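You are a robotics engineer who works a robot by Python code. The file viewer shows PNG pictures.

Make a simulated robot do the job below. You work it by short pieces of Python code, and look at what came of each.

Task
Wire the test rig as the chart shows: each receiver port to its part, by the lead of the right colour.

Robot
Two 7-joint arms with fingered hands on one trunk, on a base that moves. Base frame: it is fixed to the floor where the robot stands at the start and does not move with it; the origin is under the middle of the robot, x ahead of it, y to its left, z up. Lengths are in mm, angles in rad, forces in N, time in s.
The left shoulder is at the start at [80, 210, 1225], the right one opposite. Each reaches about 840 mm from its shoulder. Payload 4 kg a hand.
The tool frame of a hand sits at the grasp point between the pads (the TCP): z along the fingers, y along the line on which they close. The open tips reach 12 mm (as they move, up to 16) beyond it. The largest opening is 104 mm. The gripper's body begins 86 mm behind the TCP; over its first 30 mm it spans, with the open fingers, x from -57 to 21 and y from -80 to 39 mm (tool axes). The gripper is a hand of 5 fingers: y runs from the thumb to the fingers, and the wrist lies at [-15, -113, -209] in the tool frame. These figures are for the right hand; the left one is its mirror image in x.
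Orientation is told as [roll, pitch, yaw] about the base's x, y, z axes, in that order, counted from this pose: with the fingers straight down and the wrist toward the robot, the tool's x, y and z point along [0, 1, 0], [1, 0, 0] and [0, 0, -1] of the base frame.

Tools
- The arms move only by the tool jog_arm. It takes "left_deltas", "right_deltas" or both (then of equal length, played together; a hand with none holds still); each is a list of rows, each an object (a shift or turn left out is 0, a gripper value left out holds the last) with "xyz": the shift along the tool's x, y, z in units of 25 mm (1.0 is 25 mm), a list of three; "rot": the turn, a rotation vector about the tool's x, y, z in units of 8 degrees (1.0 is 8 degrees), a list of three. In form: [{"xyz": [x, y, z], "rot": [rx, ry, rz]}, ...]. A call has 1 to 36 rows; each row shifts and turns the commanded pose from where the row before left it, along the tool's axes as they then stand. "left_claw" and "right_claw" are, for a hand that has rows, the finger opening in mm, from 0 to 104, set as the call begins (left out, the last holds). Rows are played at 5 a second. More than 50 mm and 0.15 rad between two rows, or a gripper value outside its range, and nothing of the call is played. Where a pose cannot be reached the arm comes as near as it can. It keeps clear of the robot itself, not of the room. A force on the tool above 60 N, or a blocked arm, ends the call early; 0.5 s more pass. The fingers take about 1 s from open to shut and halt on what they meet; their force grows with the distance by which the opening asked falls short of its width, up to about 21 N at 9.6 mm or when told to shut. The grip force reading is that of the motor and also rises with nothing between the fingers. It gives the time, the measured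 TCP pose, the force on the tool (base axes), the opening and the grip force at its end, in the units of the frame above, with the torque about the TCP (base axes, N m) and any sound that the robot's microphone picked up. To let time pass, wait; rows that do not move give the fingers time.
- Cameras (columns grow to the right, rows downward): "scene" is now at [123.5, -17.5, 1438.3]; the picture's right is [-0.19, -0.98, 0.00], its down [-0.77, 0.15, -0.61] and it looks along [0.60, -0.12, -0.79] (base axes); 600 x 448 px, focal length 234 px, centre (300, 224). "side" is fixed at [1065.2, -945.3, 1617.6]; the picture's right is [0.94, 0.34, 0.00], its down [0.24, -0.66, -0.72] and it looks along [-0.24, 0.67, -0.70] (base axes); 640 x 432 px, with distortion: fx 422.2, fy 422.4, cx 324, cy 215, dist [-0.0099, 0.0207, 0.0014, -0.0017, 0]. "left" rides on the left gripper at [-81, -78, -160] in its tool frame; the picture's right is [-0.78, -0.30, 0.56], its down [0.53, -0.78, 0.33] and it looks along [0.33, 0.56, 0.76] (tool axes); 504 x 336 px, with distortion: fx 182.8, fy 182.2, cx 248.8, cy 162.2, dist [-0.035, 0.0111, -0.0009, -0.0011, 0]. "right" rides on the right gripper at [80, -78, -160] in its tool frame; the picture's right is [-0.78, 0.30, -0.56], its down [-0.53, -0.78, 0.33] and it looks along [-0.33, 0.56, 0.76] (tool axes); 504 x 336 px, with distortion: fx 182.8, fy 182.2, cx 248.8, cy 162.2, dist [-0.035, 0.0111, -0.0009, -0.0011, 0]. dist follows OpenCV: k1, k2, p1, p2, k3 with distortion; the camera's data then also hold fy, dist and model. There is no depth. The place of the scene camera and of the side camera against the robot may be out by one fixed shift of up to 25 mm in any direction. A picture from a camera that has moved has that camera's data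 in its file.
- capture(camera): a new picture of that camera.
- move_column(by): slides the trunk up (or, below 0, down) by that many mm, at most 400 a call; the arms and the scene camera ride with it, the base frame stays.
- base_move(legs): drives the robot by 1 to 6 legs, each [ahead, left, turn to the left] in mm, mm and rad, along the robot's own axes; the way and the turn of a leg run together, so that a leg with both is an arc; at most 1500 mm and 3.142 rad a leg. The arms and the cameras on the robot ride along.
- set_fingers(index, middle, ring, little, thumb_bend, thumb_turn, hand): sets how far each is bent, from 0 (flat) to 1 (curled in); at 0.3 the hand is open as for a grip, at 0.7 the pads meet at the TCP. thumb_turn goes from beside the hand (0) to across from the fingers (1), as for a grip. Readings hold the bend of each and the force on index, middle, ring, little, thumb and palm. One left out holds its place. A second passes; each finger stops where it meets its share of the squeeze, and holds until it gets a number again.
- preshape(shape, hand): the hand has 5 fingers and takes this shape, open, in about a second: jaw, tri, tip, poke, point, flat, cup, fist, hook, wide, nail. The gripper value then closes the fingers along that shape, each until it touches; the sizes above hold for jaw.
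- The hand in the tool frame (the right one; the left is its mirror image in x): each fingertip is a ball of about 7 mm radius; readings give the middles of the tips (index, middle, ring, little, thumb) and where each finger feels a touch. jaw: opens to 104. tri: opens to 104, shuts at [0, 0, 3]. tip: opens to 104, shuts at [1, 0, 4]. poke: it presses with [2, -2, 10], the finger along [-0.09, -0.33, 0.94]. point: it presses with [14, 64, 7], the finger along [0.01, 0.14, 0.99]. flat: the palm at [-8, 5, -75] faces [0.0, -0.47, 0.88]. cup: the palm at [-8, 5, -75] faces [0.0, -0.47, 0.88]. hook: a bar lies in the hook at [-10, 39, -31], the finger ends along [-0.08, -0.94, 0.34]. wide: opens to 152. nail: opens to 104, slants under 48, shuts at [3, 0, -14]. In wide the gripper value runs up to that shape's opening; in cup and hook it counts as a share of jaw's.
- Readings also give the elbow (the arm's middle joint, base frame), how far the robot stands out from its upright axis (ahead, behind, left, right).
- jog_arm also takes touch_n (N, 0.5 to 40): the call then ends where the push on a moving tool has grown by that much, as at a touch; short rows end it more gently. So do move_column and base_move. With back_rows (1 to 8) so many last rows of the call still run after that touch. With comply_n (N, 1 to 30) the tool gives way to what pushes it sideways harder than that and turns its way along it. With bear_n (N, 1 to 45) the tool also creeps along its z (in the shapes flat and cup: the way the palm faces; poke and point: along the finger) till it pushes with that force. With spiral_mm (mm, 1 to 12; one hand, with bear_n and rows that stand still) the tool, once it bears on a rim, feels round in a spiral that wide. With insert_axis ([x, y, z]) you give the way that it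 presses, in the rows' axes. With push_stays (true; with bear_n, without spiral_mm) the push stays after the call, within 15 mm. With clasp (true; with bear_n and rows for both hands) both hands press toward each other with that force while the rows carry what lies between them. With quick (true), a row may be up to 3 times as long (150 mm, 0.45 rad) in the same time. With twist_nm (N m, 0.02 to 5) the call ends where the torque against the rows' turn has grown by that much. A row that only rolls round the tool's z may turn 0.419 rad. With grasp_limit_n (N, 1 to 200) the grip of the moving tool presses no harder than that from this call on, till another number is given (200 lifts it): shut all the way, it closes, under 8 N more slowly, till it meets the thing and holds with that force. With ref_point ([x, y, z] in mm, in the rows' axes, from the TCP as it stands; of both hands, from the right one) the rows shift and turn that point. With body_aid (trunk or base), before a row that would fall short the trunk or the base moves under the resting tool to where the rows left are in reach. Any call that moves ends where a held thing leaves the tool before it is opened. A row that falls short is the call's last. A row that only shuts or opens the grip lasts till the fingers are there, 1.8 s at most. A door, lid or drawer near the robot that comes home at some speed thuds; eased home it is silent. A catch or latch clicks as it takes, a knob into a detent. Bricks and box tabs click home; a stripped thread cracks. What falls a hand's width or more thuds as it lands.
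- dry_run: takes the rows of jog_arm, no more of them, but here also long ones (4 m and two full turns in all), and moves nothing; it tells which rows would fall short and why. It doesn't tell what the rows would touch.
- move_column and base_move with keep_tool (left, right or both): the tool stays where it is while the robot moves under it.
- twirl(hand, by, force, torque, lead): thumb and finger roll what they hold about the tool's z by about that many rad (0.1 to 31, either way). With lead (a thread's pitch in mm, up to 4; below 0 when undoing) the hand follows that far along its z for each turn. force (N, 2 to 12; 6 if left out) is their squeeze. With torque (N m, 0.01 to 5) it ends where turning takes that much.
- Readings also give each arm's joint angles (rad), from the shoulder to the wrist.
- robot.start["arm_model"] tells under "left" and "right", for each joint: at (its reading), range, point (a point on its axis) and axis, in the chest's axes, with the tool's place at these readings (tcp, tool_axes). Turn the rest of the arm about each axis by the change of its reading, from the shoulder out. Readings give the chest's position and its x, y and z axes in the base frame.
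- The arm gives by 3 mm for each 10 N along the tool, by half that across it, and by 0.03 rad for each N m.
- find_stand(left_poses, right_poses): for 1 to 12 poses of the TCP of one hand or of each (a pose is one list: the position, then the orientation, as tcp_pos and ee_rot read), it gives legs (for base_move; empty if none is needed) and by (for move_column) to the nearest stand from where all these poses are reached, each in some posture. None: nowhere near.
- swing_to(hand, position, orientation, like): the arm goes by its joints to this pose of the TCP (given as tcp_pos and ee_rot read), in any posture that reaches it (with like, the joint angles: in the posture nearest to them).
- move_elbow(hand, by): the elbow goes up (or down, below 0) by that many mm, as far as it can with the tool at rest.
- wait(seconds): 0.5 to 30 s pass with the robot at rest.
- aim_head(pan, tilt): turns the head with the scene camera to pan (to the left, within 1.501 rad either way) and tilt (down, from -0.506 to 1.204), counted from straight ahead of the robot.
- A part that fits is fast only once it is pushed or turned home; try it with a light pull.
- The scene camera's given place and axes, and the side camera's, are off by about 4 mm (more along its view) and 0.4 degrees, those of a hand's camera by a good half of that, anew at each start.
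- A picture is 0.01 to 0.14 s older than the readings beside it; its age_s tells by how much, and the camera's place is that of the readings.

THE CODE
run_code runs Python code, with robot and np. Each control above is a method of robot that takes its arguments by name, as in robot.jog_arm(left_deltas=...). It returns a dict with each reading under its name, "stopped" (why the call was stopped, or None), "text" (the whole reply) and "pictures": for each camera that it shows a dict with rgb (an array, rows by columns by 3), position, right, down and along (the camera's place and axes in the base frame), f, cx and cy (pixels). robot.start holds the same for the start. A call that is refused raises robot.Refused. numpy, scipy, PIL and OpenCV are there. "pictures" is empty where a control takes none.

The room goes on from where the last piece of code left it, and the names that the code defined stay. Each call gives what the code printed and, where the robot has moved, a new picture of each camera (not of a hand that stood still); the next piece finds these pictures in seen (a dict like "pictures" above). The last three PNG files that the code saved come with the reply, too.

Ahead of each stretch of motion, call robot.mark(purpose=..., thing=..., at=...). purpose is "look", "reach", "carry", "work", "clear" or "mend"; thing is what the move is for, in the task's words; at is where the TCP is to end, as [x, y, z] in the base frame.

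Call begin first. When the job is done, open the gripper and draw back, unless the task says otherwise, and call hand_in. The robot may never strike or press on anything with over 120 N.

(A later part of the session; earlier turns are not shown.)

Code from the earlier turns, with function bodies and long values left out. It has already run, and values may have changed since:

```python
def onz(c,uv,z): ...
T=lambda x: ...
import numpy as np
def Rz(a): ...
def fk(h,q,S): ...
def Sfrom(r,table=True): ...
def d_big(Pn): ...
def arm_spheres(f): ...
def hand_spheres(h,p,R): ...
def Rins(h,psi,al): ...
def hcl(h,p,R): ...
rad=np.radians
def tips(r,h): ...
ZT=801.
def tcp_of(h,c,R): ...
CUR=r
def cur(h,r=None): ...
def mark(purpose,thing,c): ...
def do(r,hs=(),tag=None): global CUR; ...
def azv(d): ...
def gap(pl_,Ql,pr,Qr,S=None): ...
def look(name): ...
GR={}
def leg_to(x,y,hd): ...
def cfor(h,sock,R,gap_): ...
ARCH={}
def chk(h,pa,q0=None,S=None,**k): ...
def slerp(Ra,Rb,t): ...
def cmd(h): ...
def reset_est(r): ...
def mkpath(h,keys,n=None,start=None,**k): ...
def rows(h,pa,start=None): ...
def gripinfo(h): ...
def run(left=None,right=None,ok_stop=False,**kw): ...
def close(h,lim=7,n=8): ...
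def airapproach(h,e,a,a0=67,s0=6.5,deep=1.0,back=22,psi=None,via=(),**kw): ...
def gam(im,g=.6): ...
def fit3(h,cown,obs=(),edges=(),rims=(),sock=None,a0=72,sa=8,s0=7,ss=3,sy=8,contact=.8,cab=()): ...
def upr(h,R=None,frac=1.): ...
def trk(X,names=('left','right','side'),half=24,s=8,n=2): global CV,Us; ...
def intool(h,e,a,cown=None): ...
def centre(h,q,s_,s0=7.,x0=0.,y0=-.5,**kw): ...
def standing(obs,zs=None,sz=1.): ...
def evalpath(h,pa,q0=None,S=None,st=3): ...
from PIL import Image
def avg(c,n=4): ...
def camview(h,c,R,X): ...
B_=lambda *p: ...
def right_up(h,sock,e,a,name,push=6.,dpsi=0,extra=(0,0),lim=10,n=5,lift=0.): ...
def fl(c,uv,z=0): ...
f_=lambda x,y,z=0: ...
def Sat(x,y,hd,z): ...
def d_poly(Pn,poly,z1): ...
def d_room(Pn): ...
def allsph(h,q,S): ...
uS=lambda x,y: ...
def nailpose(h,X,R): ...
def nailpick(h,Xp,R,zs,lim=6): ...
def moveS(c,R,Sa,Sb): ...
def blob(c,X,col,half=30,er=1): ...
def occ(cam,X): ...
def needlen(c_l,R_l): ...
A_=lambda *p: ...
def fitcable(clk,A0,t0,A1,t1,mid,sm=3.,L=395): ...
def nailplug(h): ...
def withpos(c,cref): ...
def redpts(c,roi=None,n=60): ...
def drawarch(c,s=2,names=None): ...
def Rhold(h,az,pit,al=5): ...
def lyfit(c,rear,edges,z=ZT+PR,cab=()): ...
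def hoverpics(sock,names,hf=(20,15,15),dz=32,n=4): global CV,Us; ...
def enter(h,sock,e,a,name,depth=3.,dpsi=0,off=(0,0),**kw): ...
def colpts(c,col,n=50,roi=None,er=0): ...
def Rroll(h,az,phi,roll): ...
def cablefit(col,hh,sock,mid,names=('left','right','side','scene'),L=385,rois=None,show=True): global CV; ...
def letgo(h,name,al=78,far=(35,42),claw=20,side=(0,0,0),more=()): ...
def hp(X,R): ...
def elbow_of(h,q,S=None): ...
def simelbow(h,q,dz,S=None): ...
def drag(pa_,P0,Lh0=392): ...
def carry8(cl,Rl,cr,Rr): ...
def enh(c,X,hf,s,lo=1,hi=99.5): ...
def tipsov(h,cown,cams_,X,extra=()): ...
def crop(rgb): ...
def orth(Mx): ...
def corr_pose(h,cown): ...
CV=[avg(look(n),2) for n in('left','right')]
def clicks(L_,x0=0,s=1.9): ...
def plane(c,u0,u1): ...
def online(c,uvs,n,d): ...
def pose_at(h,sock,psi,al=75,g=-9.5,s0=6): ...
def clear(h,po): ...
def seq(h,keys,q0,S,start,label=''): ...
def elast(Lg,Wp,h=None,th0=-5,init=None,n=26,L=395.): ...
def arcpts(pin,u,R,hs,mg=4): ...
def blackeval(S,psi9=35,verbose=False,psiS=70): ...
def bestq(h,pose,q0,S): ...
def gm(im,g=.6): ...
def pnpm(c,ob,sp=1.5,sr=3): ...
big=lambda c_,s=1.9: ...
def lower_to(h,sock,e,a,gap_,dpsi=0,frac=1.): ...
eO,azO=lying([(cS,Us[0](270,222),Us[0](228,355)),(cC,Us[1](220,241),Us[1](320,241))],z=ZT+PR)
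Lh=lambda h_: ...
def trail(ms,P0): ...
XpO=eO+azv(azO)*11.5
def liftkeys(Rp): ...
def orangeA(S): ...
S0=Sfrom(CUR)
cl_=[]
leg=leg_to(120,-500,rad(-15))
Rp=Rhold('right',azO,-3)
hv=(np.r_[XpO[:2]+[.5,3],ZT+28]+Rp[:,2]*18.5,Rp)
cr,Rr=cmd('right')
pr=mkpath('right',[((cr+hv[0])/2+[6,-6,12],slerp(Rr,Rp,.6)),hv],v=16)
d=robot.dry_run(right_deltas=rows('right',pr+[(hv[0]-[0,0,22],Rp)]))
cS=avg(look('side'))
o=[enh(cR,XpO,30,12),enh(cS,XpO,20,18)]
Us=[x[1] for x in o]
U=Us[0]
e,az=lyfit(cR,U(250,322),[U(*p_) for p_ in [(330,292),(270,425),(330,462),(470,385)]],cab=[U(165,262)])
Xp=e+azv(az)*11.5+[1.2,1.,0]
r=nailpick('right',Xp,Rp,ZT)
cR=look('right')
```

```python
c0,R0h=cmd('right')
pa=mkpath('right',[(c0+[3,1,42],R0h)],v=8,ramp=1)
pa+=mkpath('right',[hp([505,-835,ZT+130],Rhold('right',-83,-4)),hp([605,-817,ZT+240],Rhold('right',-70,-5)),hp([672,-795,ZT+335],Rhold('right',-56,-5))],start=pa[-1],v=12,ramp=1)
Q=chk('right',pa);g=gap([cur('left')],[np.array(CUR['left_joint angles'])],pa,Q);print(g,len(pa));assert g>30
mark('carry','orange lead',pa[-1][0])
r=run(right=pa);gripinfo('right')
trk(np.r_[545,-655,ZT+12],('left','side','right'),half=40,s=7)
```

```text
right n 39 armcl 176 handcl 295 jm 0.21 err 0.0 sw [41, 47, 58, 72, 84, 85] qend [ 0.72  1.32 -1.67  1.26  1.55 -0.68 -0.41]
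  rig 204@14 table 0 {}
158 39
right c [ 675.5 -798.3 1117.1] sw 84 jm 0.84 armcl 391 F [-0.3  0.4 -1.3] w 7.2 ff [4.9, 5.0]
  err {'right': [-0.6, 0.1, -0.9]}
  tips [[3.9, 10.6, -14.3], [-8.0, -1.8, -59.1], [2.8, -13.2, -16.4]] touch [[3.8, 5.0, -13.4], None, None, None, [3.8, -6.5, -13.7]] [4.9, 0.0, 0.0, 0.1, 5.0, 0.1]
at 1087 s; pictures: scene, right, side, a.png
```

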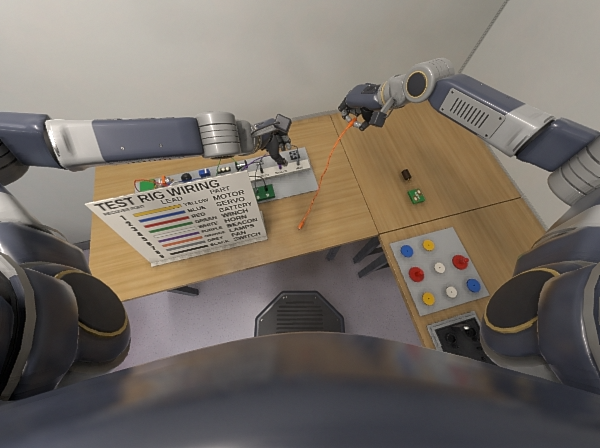

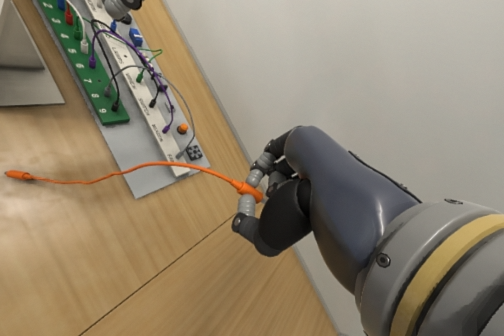

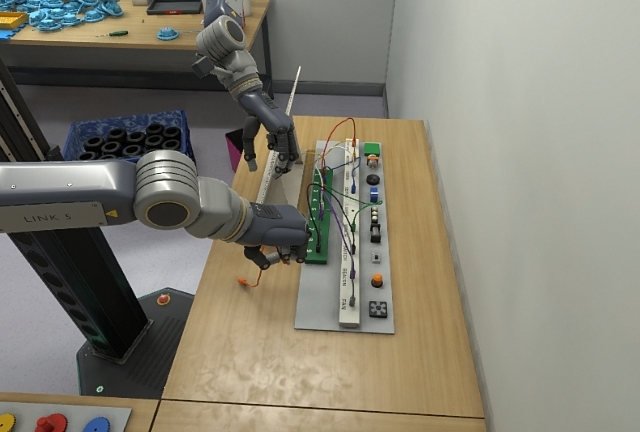

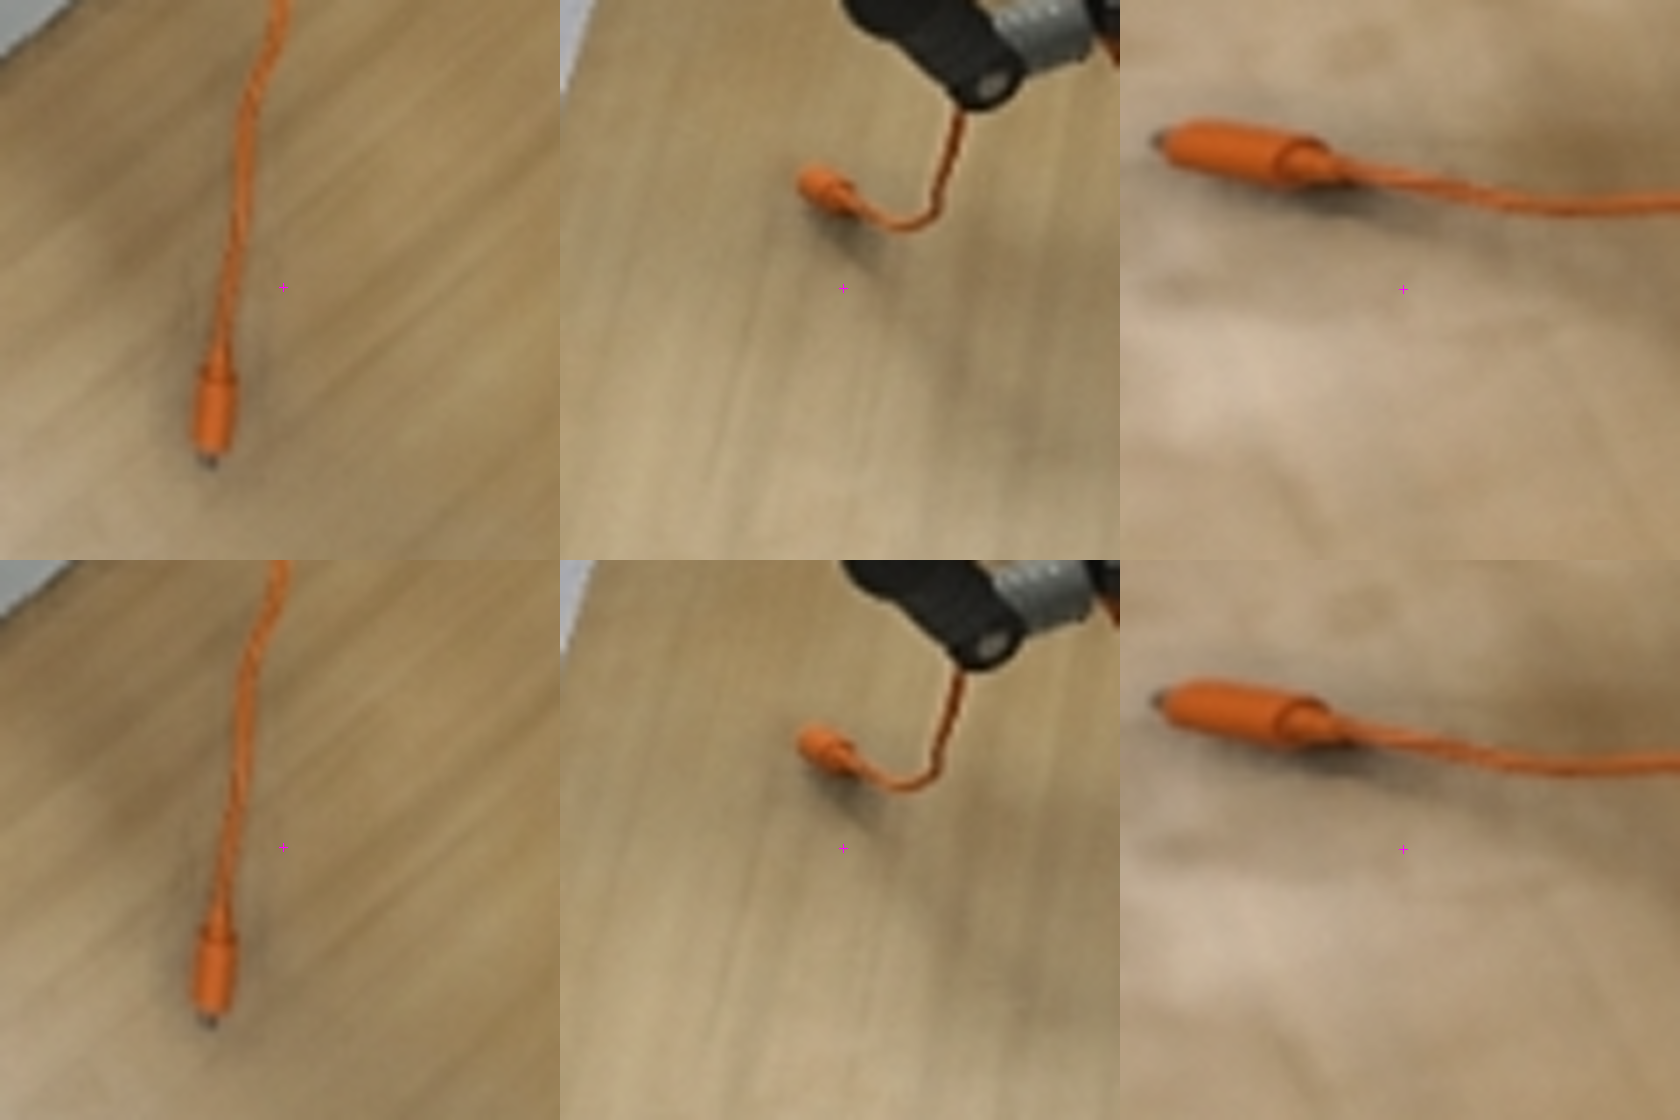

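```python
cL,cS,cR=CV
print(T(onz(cL,Us[0](208,465),ZT+2)).round(1),T(onz(cR,Us[2](1155-1120,140),ZT+2)).round(1))
pin=(T(onz(cL,Us[0](208,465),ZT+2))+T(onz(cR,Us[2](1155-1120,140),ZT+2)))[:2]/2
m=T(tips(CUR,'right'))[[0,4]].mean(0);u=pin-m[:2];d_=np.linalg.norm(u);u/=d_;azu=np.degrees(np.arctan2(*(-u)[::-1]));print(pin,d_,azu,m)
Rh=Rhold('right',azu,-5);off=(cmd('right')[0]-hp(m,cmd('right')[1])[0]);print(off)
pin2=pin-u*8
keys=[hp(np.r_[pin2-u*dd,ZT+h_],Rh) for h_,dd in ((350,d_-26),(365,187),(378,160),(390,130),(398,102),(402,85))]
pr=mkpath('right',keys,v=7.5,ramp=1.5);Qr=chk('right',pr)
for ps in (10,20,30):
    b=np.array([-np.sin(rad(ps)),-np.cos(rad(ps))])
    pl=mkpath('left',[(np.array([545,-560,1040.]),Rins('left',rad(ps*.6),rad(72))),(np.r_[pin2-b*62,880.],Rins('left',rad(ps),rad(77)))],n=len(pr))
    Ql=chk('left',pl);print(ps,gap(pl,Ql,pr,Qr),len(pr),evalpath('left',pl+[(np.r_[pin2,829],Rins('left',rad(ps),rad(77)))])[0])
```

```text
[ 520.2 -599.2  803. ] [ 521.5 -601.7  803. ]
[ 520.84 -600.45] 246.41191066457236 -52.55935090946297 [ 670.64 -796.09 1135.42]
[ 1.48  0.91 -0.23]
right n 25 armcl 374 handcl 197 jm 0.7 err 0.0 sw [84, 87, 88, 89, 90] qend [ 0.75  1.47 -1.67  1.83  1.18 -0.79  0.27]
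  rig 308@0 table 326 {}
left n 25 armcl 117 handcl -10 jm 0.24 err 0.0 sw [98, 99, 101, 103, 105] qend [ 0.65  0.86 -2.33  1.45 -0.13 -0.85  2.11]
  rig 124@24 table 85 {}
10 136 25 {'j2': 1.44, 'jm': 0.24, 'q6': 0.78, 'arm': 117, 'body': 103, 'hcl': -10, 'err': 0.0, 'dq': 0.31}
left n 25 armcl 92 handcl -8 jm 0.25 err 0.0 sw [99, 99, 100, 102, 103] qend [ 0.69  0.9  -2.31  1.41 -0.11 -0.65  1.94]
  rig 117@24 table 85 {}
20 144 25 {'j2': 1.44, 'jm': 0.25, 'q6': 0.65, 'arm': 92, 'body': 110, 'hcl': -8, 'err': 0.0, 'dq': 0.27}
left n 25 armcl 65 handcl -6 jm 0.28 err 0.0 sw [99, 99, 100, 102, 103] qend [ 0.68  0.93 -2.29  1.36 -0.04 -0.46  1.76]
  rig 111@24 table 85 {}
30 153 25 {'j2': 1.44, 'jm': 0.28, 'q6': 0.46, 'arm': 65, 'body': 115, 'hcl': -6, 'err': 0.0, 'dq': 0.23}
at 1087 s; pictures: none, as the robot has not moved
```

```python
pinX=np.array([552,-652.])
for ps in (20,30):
    b=np.array([-np.sin(rad(ps)),-np.cos(rad(ps))])
    pl=mkpath('left',[(np.array([555,-598,1050.]),Rins('left',rad(ps*.6),rad(72))),(np.r_[pinX-b*55,880.],Rins('left',rad(ps),rad(77)))],n=20)
    print(ps,evalpath('left',pl+[(np.r_[pinX,829],Rins('left',rad(ps),rad(77)))],st=1)[0])
Rh=Rhold('right',-56,-5)
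pr=mkpath('right',[hp([671,-826,ZT+358],Rh)],v=4.5,ramp=1.5);Qr=chk('right',pr)
r=run(right=pr);gripinfo('right')
trk(np.r_[pinX,ZT+12],('left','side','right'),half=40,s=7)
```

```text
20 {'j2': 1.44, 'jm': 0.38, 'q6': 0.6, 'arm': 74, 'body': 98, 'hcl': 28, 'err': 0.0, 'dq': 0.3}
30 {'j2': 1.44, 'jm': 0.38, 'q6': 0.44, 'arm': 46, 'body': 103, 'hcl': 28, 'err': 0.0, 'dq': 0.26}
right n 11 armcl 391 handcl 297 jm 0.82 err 0.0 sw [83, 83, 82, 82] qend [ 0.78  1.35 -1.6   1.25  1.62 -0.76 -0.5 ]
  rig 308@0 table 325 {}
right c [ 675.4 -827.8 1141.2] sw 82 jm 0.82 armcl 429 F [ 0.2 -0.1 -0.3] w 7.2 ff [4.8, 5.1]
  err {'right': [0.3, 1.5, 0.2]}
  tips [[3.9, 10.6, -14.3], [-8.0, -1.8, -59.1], [2.8, -13.2, -16.4]] touch [[3.8, 5.0, -13.3], None, None, None, [4.2, -7.4, -13.8]] [4.8, 0.0, 0.0, 0.1, 5.1, 0.0]
at 1090 s; pictures: scene, right, side, a.png
```

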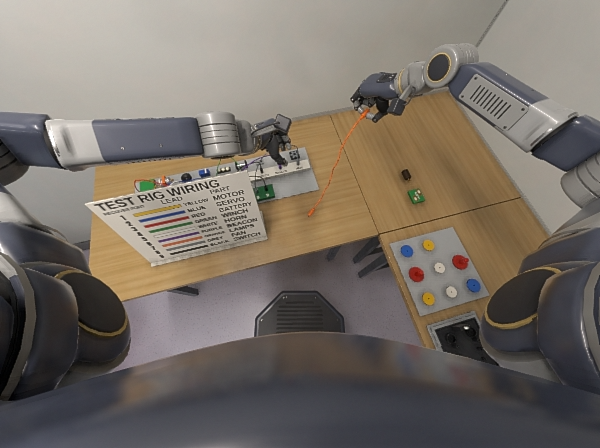

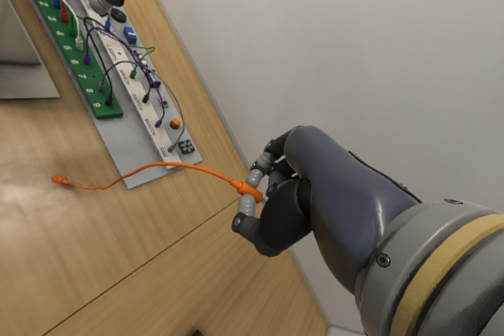

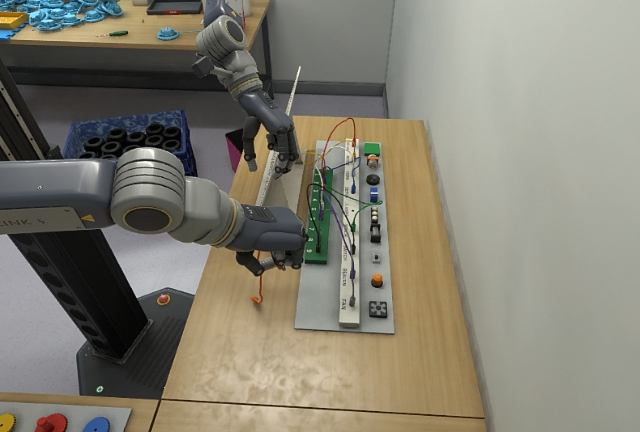

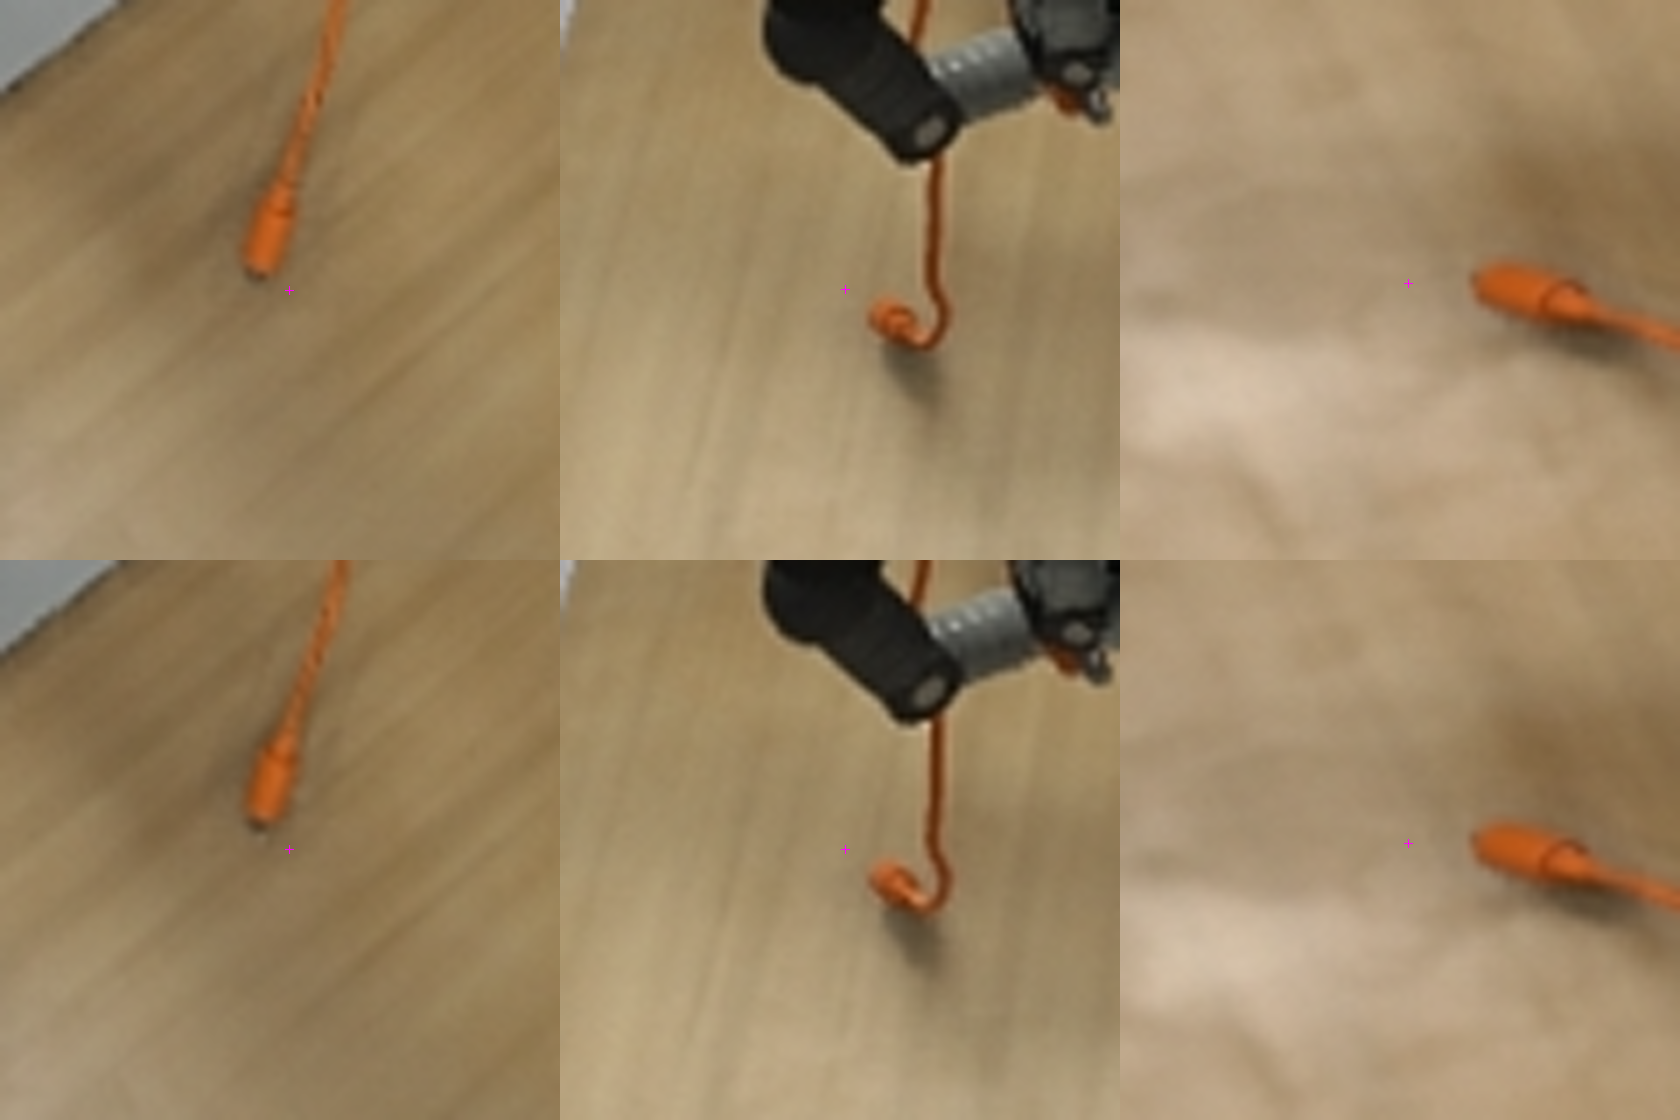

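```python
cL,cS,cR=CV
p1=T(onz(cL,Us[0](258,830-560),ZT+2));p2=T(onz(cR,Us[2](1474-1120,840-560),ZT+2));print(p1.round(1),p2.round(1));pin=(p1+p2)[:2]/2
m=T(tips(CUR,'right'))[[0,4]].mean(0);u=pin-m[:2];d_=np.linalg.norm(u);u/=d_;azu=np.degrees(np.arctan2(*(-u)[::-1]));print(pin,d_,azu,m)
Rh=Rhold('right',azu,-5)
keys=[hp(np.r_[pin-u*dd,ZT+h_],Rh) for h_,dd in ((370,d_-24),(381,157),(391,128),(398,102),(402,85))]
pr=mkpath('right',keys,v=7,ramp=1.5);Qr=chk('right',pr)
ps=22;b=np.array([-np.sin(rad(ps)),-np.cos(rad(ps))])
pl=mkpath('left',[(np.array([560,-592,1050.]),Rins('left',rad(ps*.6),rad(72))),(np.r_[pin-b*62,885.],Rins('left',rad(ps),rad(77)))],n=len(pr))
Ql=chk('left',pl);g=gap(pl,Ql,pr,Qr);ev=evalpath('left',pl,st=1)[0];print(g,ev);assert g>40 and ev['hcl']>12
mark('carry','orange lead, far plug stood on its pin',pr[-1][0])
r=run(left=pl,right=pr,left_claw=30);gripinfo('right')
trk(np.r_[pin,ZT+18],('left','side','right'),half=40,s=7)
```

```text
[ 563.1 -649.4  803. ] [ 563.4 -652.5  803. ]
[ 563.24 -650.97] 204.98376510769788 -58.4406782915287 [ 670.52 -825.64 1159.52]
right n 20 armcl 389 handcl 242 jm 0.69 err 0.0 sw [84, 86, 87, 89, 89] qend [ 0.79  1.47 -1.66  1.71  1.24 -0.78  0.2 ]
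  rig 340@0 table 349 {}
left n 20 armcl 55 handcl 20 jm 0.38 err 0.0 sw [100, 101, 103, 105, 107] qend [ 0.47  0.95 -2.19  1.25  0.07 -0.57  1.87]
  rig 100@19 table 90 {}
144 {'j2': 1.44, 'jm': 0.38, 'q6': 0.57, 'arm': 55, 'body': 141, 'hcl': 20, 'err': 0.0, 'dq': 0.07}
left c [ 585.5 -594.4  884.3] sw 107 jm 0.38 armcl 56 F [-0.4  0.3 -0.5] w 26.9 ff [0.1, 0.0]
right c [ 613.3 -727.4 1183.2] sw 90 jm 0.68 armcl 389 F [-0.1  0.  -0.7] w 7.1 ff [4.3, 4.4]
  err {'left': [-1.0, -0.9, -0.7], 'right': [1.6, -0.5, -1.8]}
  tips [[3.9, 10.6, -14.3], [-8.0, -1.8, -59.1], [3.3, -12.5, -14.7]] touch [[3.8, 4.7, -12.9], None, None, None, [2.8, -6.3, -14.1]] [4.3, 0.0, 0.0, 0.1, 4.4, 0.0]
at 1094 s; pictures: scene, right, left, side, a.png
```

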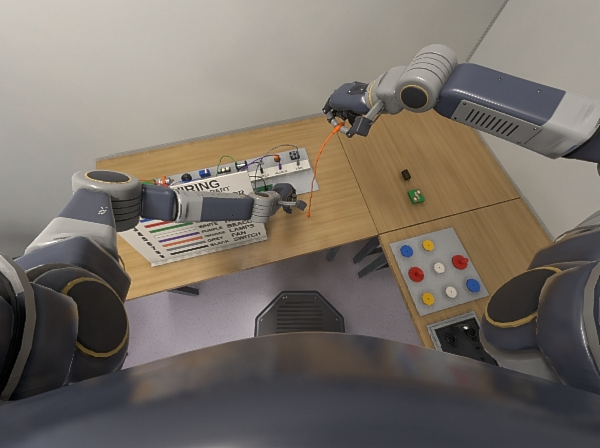

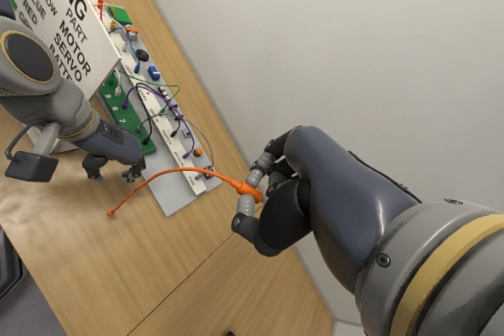

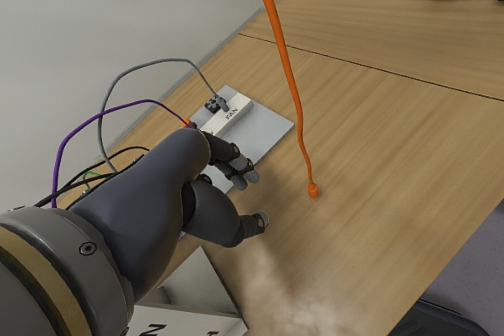

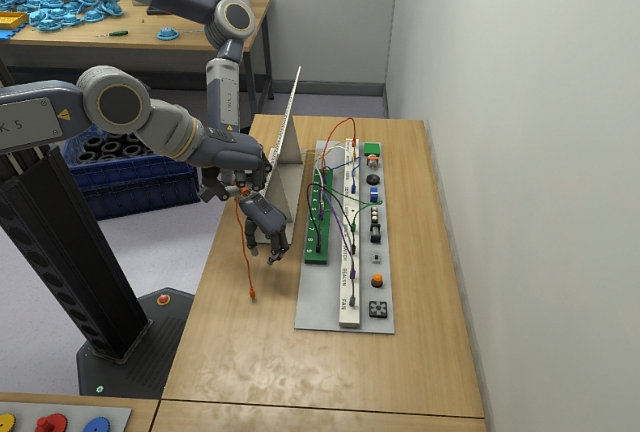

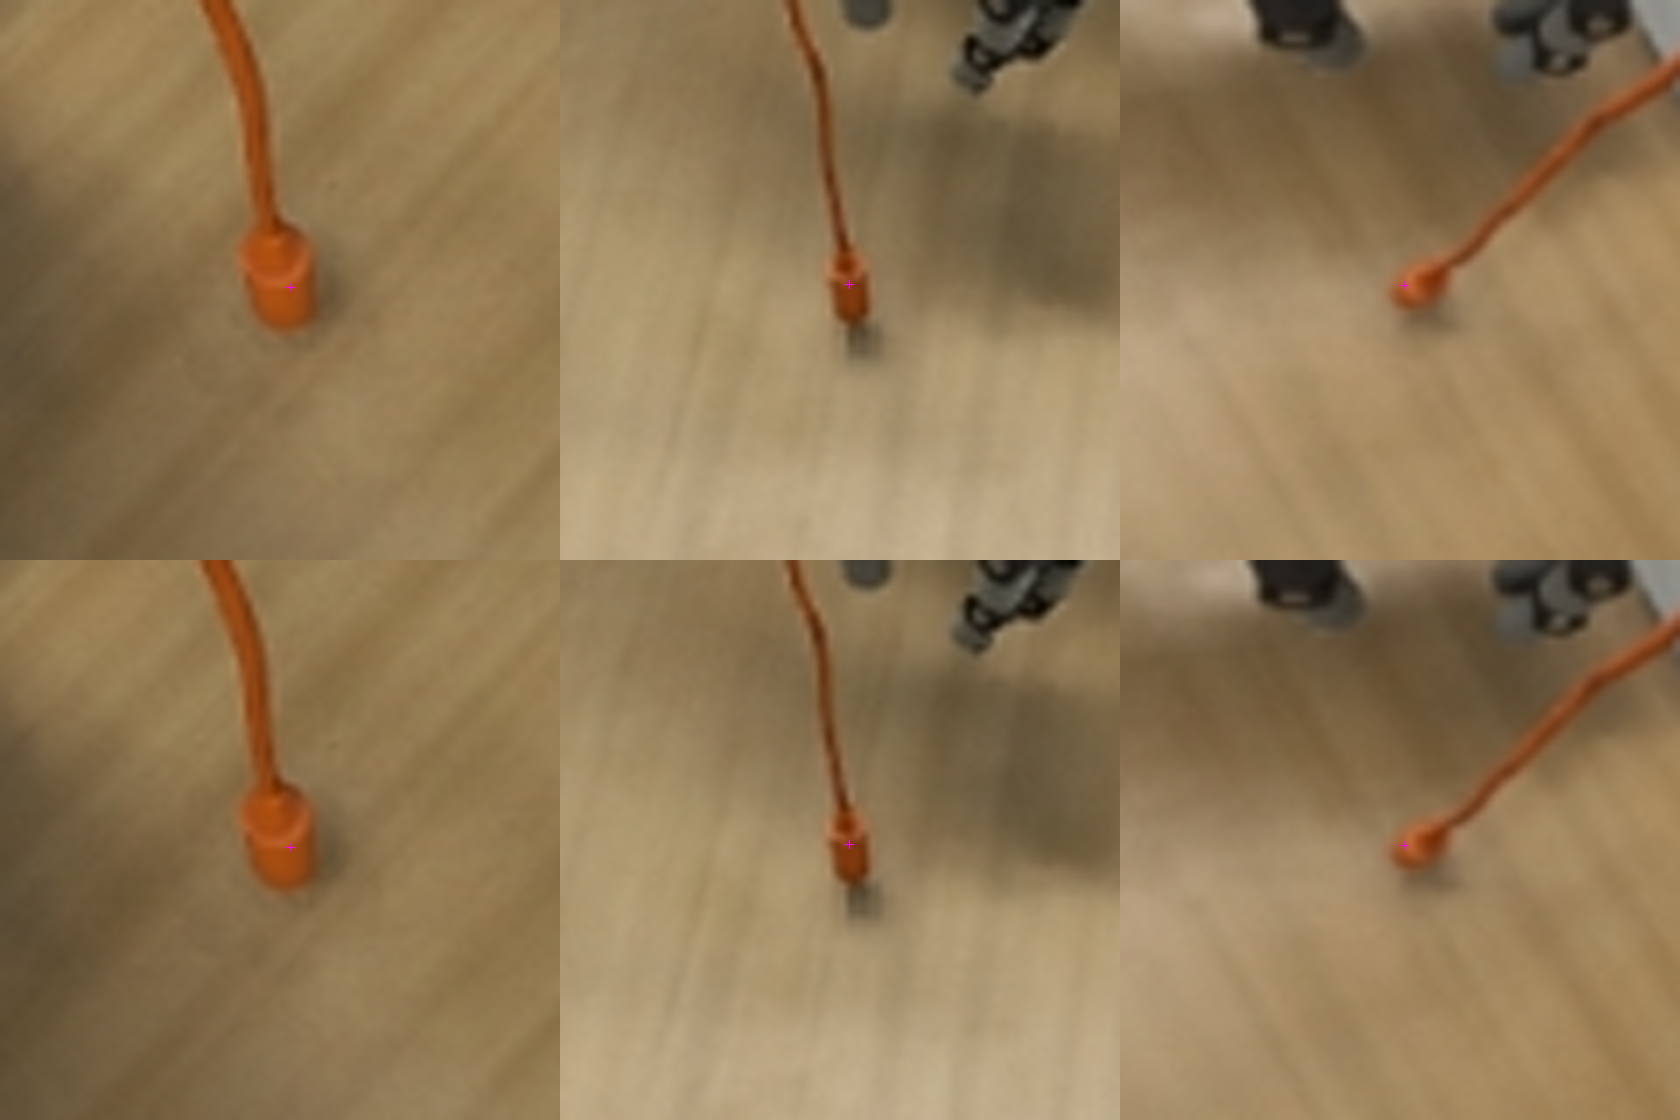

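```python
cL,cS,cR=CV
e,a=standing([(cL,Us[0](277,258),Us[0](286,298),.3),(cS,Us[1](287,269),Us[1](291,309),.7),(cR,Us[2](305,283),Us[2](292,291),1.)],zs=ZT)
mark('reach','orange lead, standing plug',e+a*6)
b=np.array([-np.sin(rad(22)),-np.cos(rad(22)),0])
r=airapproach('left',e-b*4,a,a0=77,s0=6,deep=1,back=16,psi=22,left_claw=26)
cL=avg(look('left'));cS=avg(look('side'))
o=[enh(cL,e,30,14),enh(cS,e,20,21)];Us=[x[1] for x in o]
Image.fromarray(np.hstack([gam(x[0]) for x in o])).save('a.png');gripinfo('left')
```

```text
rear [ 564.6 -650.9  833.7] a [ 0.01 -0.01 -1.  ] res [ 0.4 -0.7  0.4 -0.2  0.3 -2.3  1.4 -1.2 -1.5 -1.2 -0.8 -0.5  0.  -0.  -1.8]
left n 9 armcl 55 handcl 24 jm 0.4 err 0.0 sw [106, 106, 107] qend [ 0.2   0.75 -2.    0.93 -0.08 -0.53  1.96]
  rig 72@4 table 33 {}
  gap 178
left c [ 564.5 -649.9  826.4] sw 107 jm 0.55 armcl 77 F [ 0.1 -0.7 -0.4] w 23.8 ff [0.0, 0.0]
  err {'left': [-0.8, -2.0, -1.3]}
  tips [[-8.2, 20.6, 4.9], [8.9, 19.9, 3.9], [-0.3, -20.9, 3.2]] touch None [0.0, 0.0, 0.0, 0.0, 0.0, 0.0]
at 1096 s; pictures: scene, left, side, a.png
```

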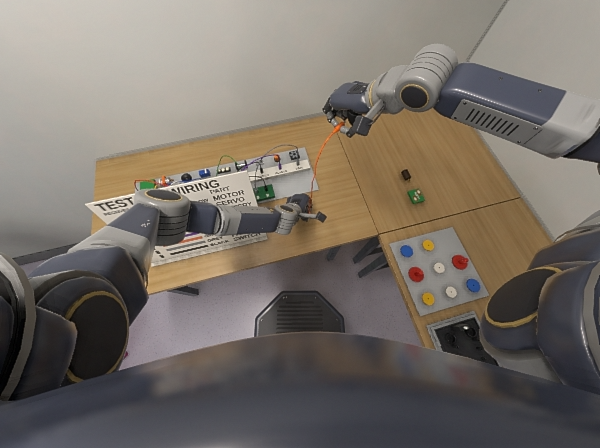

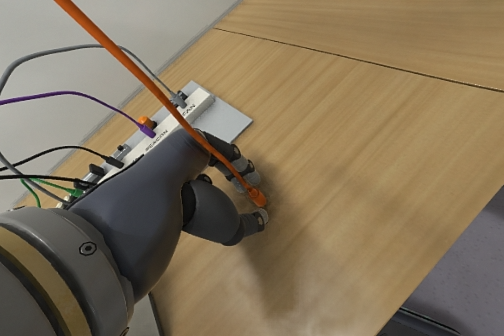

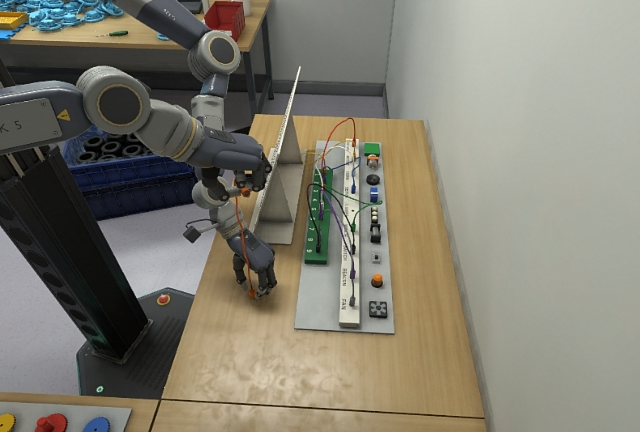

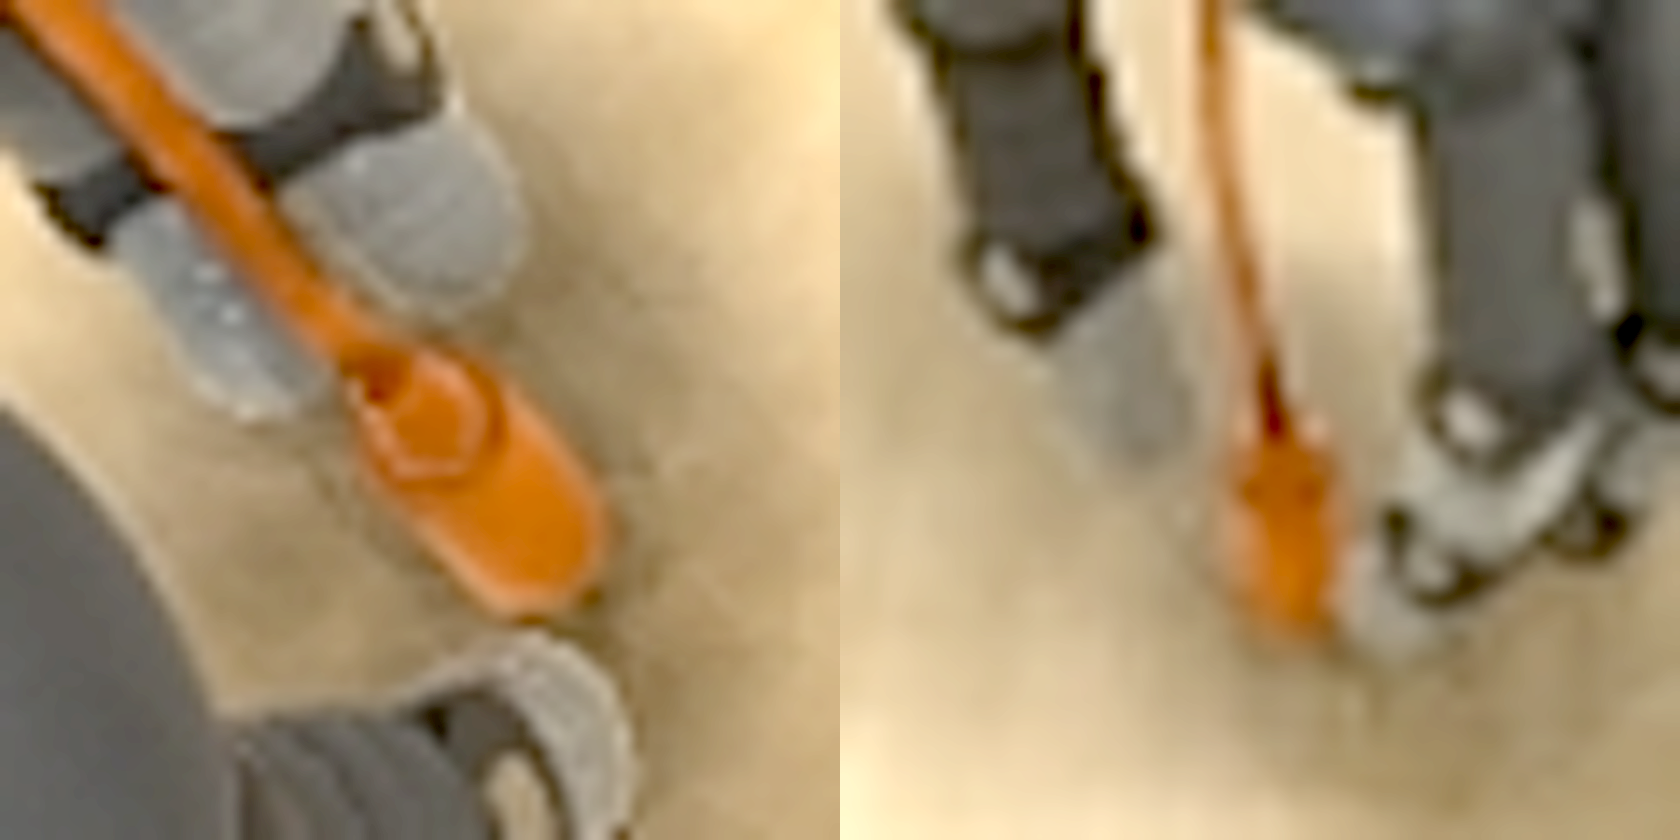

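```python
e,a=standing([(cL,Us[0](432,420),Us[0](535,538),.25),(cS,Us[1](1283-840,475),Us[1](1292-840,598),.7)],zs=ZT)
q,s_=intool('left',e,a,cL)
assert abs(q[0])<7 and abs(q[1])<5 and 2<s_<11
centre('left',q,s_,s0=6.,x0=-.4,y0=0)
close('left',7)
cL=avg(look('left'));cS=avg(look('side'))
o=[enh(cL,e,30,14),enh(cS,e,20,21)];Us=[x[1] for x in o]
Image.fromarray(np.hstack([gam(x[0]) for x in o])).save('a.png')
```

```text
rear [ 565.  -651.3  834.2] a [-0.03  0.06 -1.  ] res [ 0.3 -0.2  0.4 -0.1  0.4 -2.5  1.2 -2.5 -0.1  0.1 -1.2]
  axis at fingertip level: xy [-3.3  1.6] s 5.1 alpha 75 ay -4
left c [ 563.6 -652.6  827.2] sw 107 jm 0.57 armcl 78 F [ 0.3 -0.1  0.4] w 23.8 ff [0.0, 0.1]
left c [ 563.8 -652.5  827.4] sw 107 jm 0.57 armcl 78 F [ 0.9 -0.5  0. ] w 4.7 ff [4.6, 6.1]
  tips [[-8.8, 5.4, 4.1], [9.4, 10.1, 4.3], [0.3, -9.8, 3.4]] touch [[-4.5, 4.2, 3.2], [6.0, 6.1, 4.1], None, None, [0.3, -4.3, 2.8]] [4.6, 4.9, 0.1, 0.1, 6.1, 0.1]
at 1100 s; pictures: scene, left, side, a.png
```

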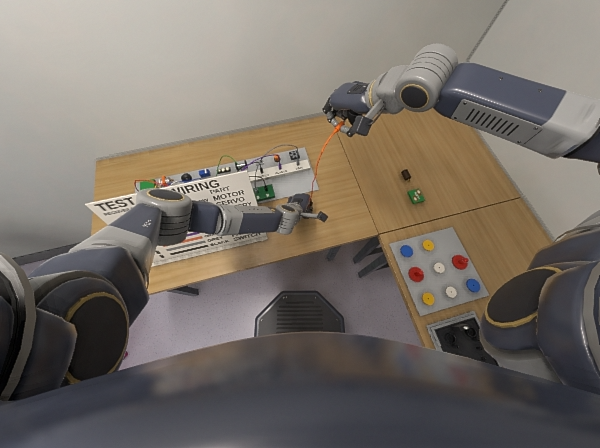

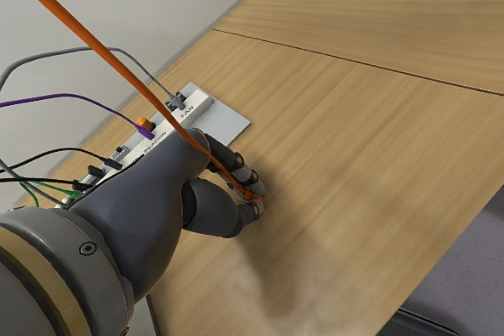

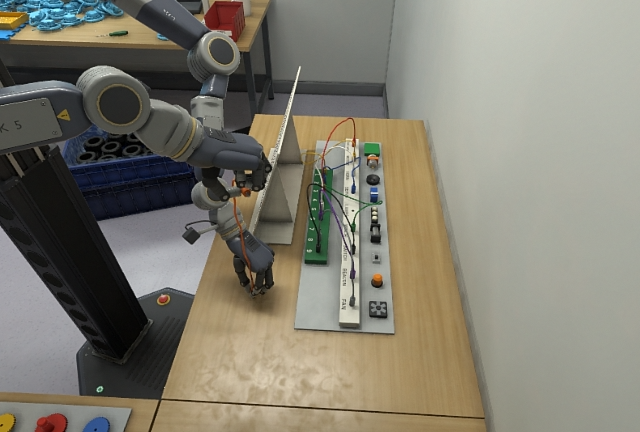

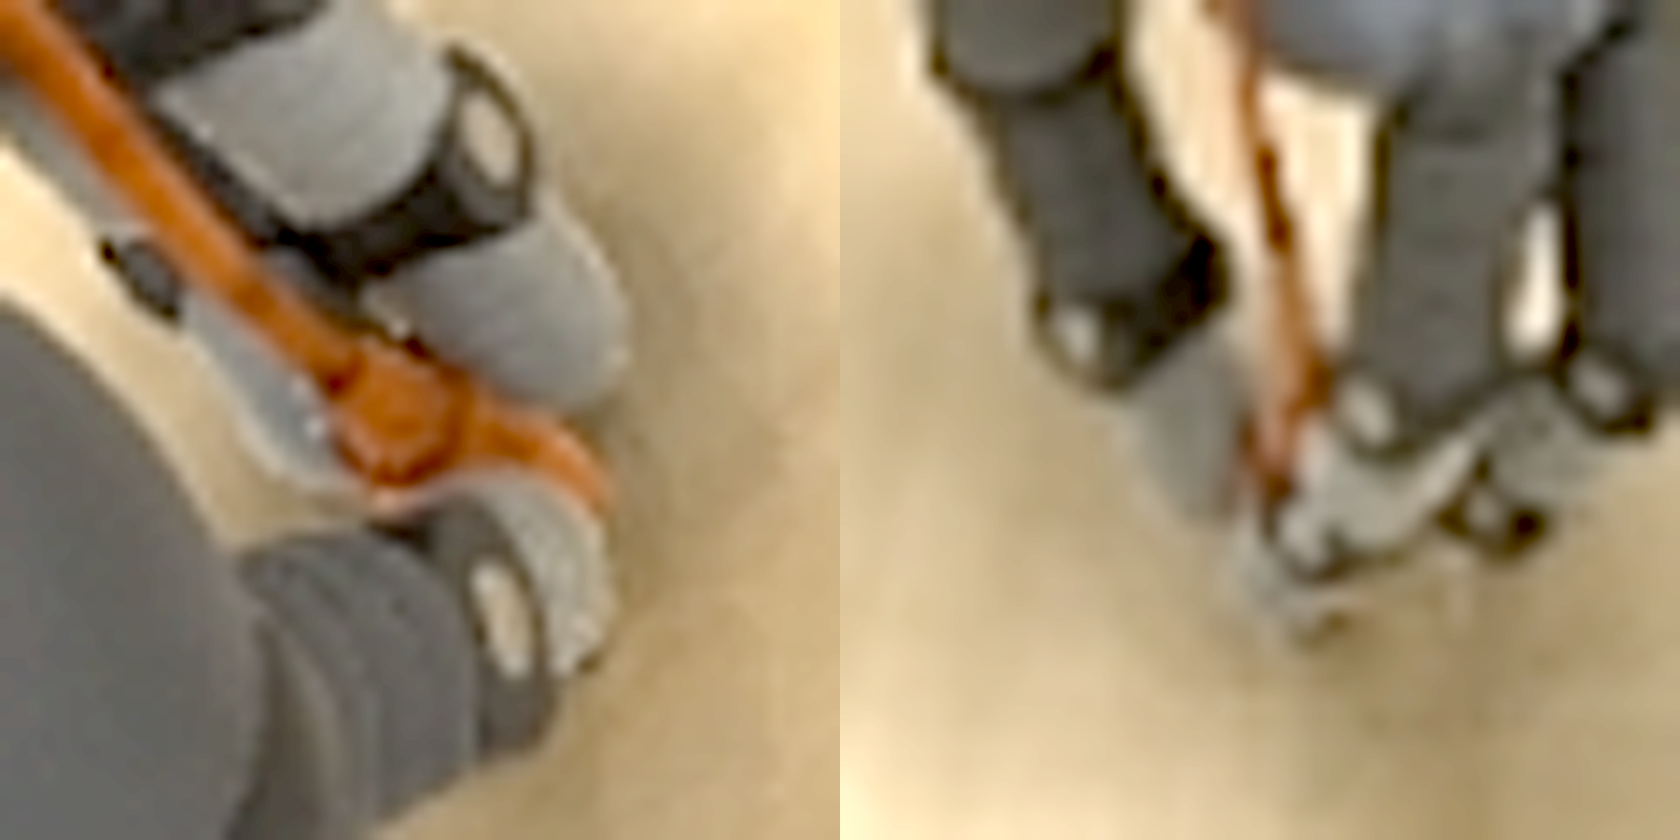

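```python
U=Us[0]
e,a=fit3('left',cL,obs=[(cL,U(400,425),0,.4)],rims=[(cL,U(610,495),25,.3),(cL,U(585,445),25,.3),(cL,U(385,500),0,.4)],edges=[(cL,U(530,408),.4)],a0=75,s0=6,ss=1)
Ru=upr('left');psi_now=np.degrees(np.arctan2(-Ru[1,1],Ru[0,1]));print('psi',psi_now)
RL=lambda ps:Rz(-rad(ps-psi_now))@Ru
def pen(h,pa):
    o={}
    for po in pa:
        Pn,rs=hand_spheres(h,tcp_of(h,*po),po[1]);ee,aa=po[0]+po[1]@GR[h][0],po[1]@GR[h][1]
        Pn=np.vstack([Pn,[ee+aa*s_ for s_ in (0,12,24,33)]]);rs=np.r_[rs,6,6,6,3]
        for k,Cv in ARCH.items():
            if k in ('yellow','red','blue'): continue
            o.setdefault(k,[]).append((np.linalg.norm(Pn[:,None]-Cv[None],axis=-1)-rs[:,None]-2).min())
    return o
out=[]
for ps in (95,105,115):
    R2=RL(ps);c2=cfor('left',7,R2,14)
    for w1 in ((770,-400,900),(770,-420,905),(775,-440,930),(770,-380,900),(745,-410,940),(730,-430,980)):
        w1=np.array(w1,float);w0=w1+[55,0,80];wm=np.r_[c2[:2]+(w1[:2]-c2[:2])*.4,c2[2]+(w1[2]-c2[2])*.3]
        pa=mkpath('left',[(w1,R2),(wm,R2),(c2,R2)],start=(w0,R2),v=8)+[(c2-[0,0,k],R2) for k in (8,16,23)]
        o=pen('left',pa);out.append((sum(np.clip(-np.array(v),0,None).sum() for v in o.values()),ps,w1.tolist(),{k:int(min(v)) for k,v in o.items() if min(v)<10},int(min(hcl('left',tcp_of('left',*p_),p_[1]) for p_ in pa))))
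for o in sorted(out,key=lambda x:x[0]): print(int(o[0]),*o[1:])
```

```text
left alpha 82.2 ay -0.5 s 6.0 rear(tool) [ 1.4  1.2 -2.8] a [-0.03 -0.09 -1.  ] tip-hole  sd [0.9 0.4 0.8] 
  res [ 0.6 -0.6  0.1  0.2 -0.2  0.2  2.4  1.   0.5  0.   0.9 -0.1]
psi 22.18758320334822
172 95 [770.0, -420.0, 905.0] {'purple': -15, 'grey': -2, 'black': -15} 3
173 105 [770.0, -420.0, 905.0] {'purple': -15, 'grey': 3, 'black': -14} 19
175 95 [775.0, -440.0, 930.0] {'purple': -15, 'grey': -2, 'black': -15} 3
178 95 [770.0, -400.0, 900.0] {'purple': -15, 'grey': -2, 'black': -15} 3
179 115 [770.0, -420.0, 905.0] {'purple': -15, 'grey': 2, 'black': -14} 36
182 105 [775.0, -440.0, 930.0] {'purple': -15, 'grey': 3, 'black': -14} 19
182 105 [770.0, -400.0, 900.0] {'purple': -15, 'grey': 3, 'black': -14} 19
187 105 [770.0, -380.0, 900.0] {'purple': -15, 'grey': 3, 'black': -14} 19
189 95 [770.0, -380.0, 900.0] {'purple': -15, 'grey': -2, 'black': -15} 3
189 115 [770.0, -400.0, 900.0] {'purple': -15, 'grey': 2, 'black': -14} 36
193 115 [770.0, -380.0, 900.0] {'purple': -15, 'grey': 2, 'black': -14} 36
193 115 [775.0, -440.0, 930.0] {'purple': -15, 'grey': 2, 'black': -14} 36
199 95 [745.0, -410.0, 940.0] {'purple': -15, 'grey': -2, 'black': -15} 3
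207 115 [730.0, -430.0, 980.0] {'purple': -15, 'grey': 2, 'black': -14} 36
209 105 [730.0, -430.0, 980.0] {'purple': -15, 'grey': 3, 'black': -14} 19
211 105 [745.0, -410.0, 940.0] {'purple': -15, 'grey': 3, 'black': -14} 19
226 115 [745.0, -410.0, 940.0] {'purple': -15, 'grey': 2, 'black': -14} 36
232 95 [730.0, -430.0, 980.0] {'purple': -15, 'grey': -2, 'black': -15} 3
at 1100 s; pictures: none, as the robot has not moved
```

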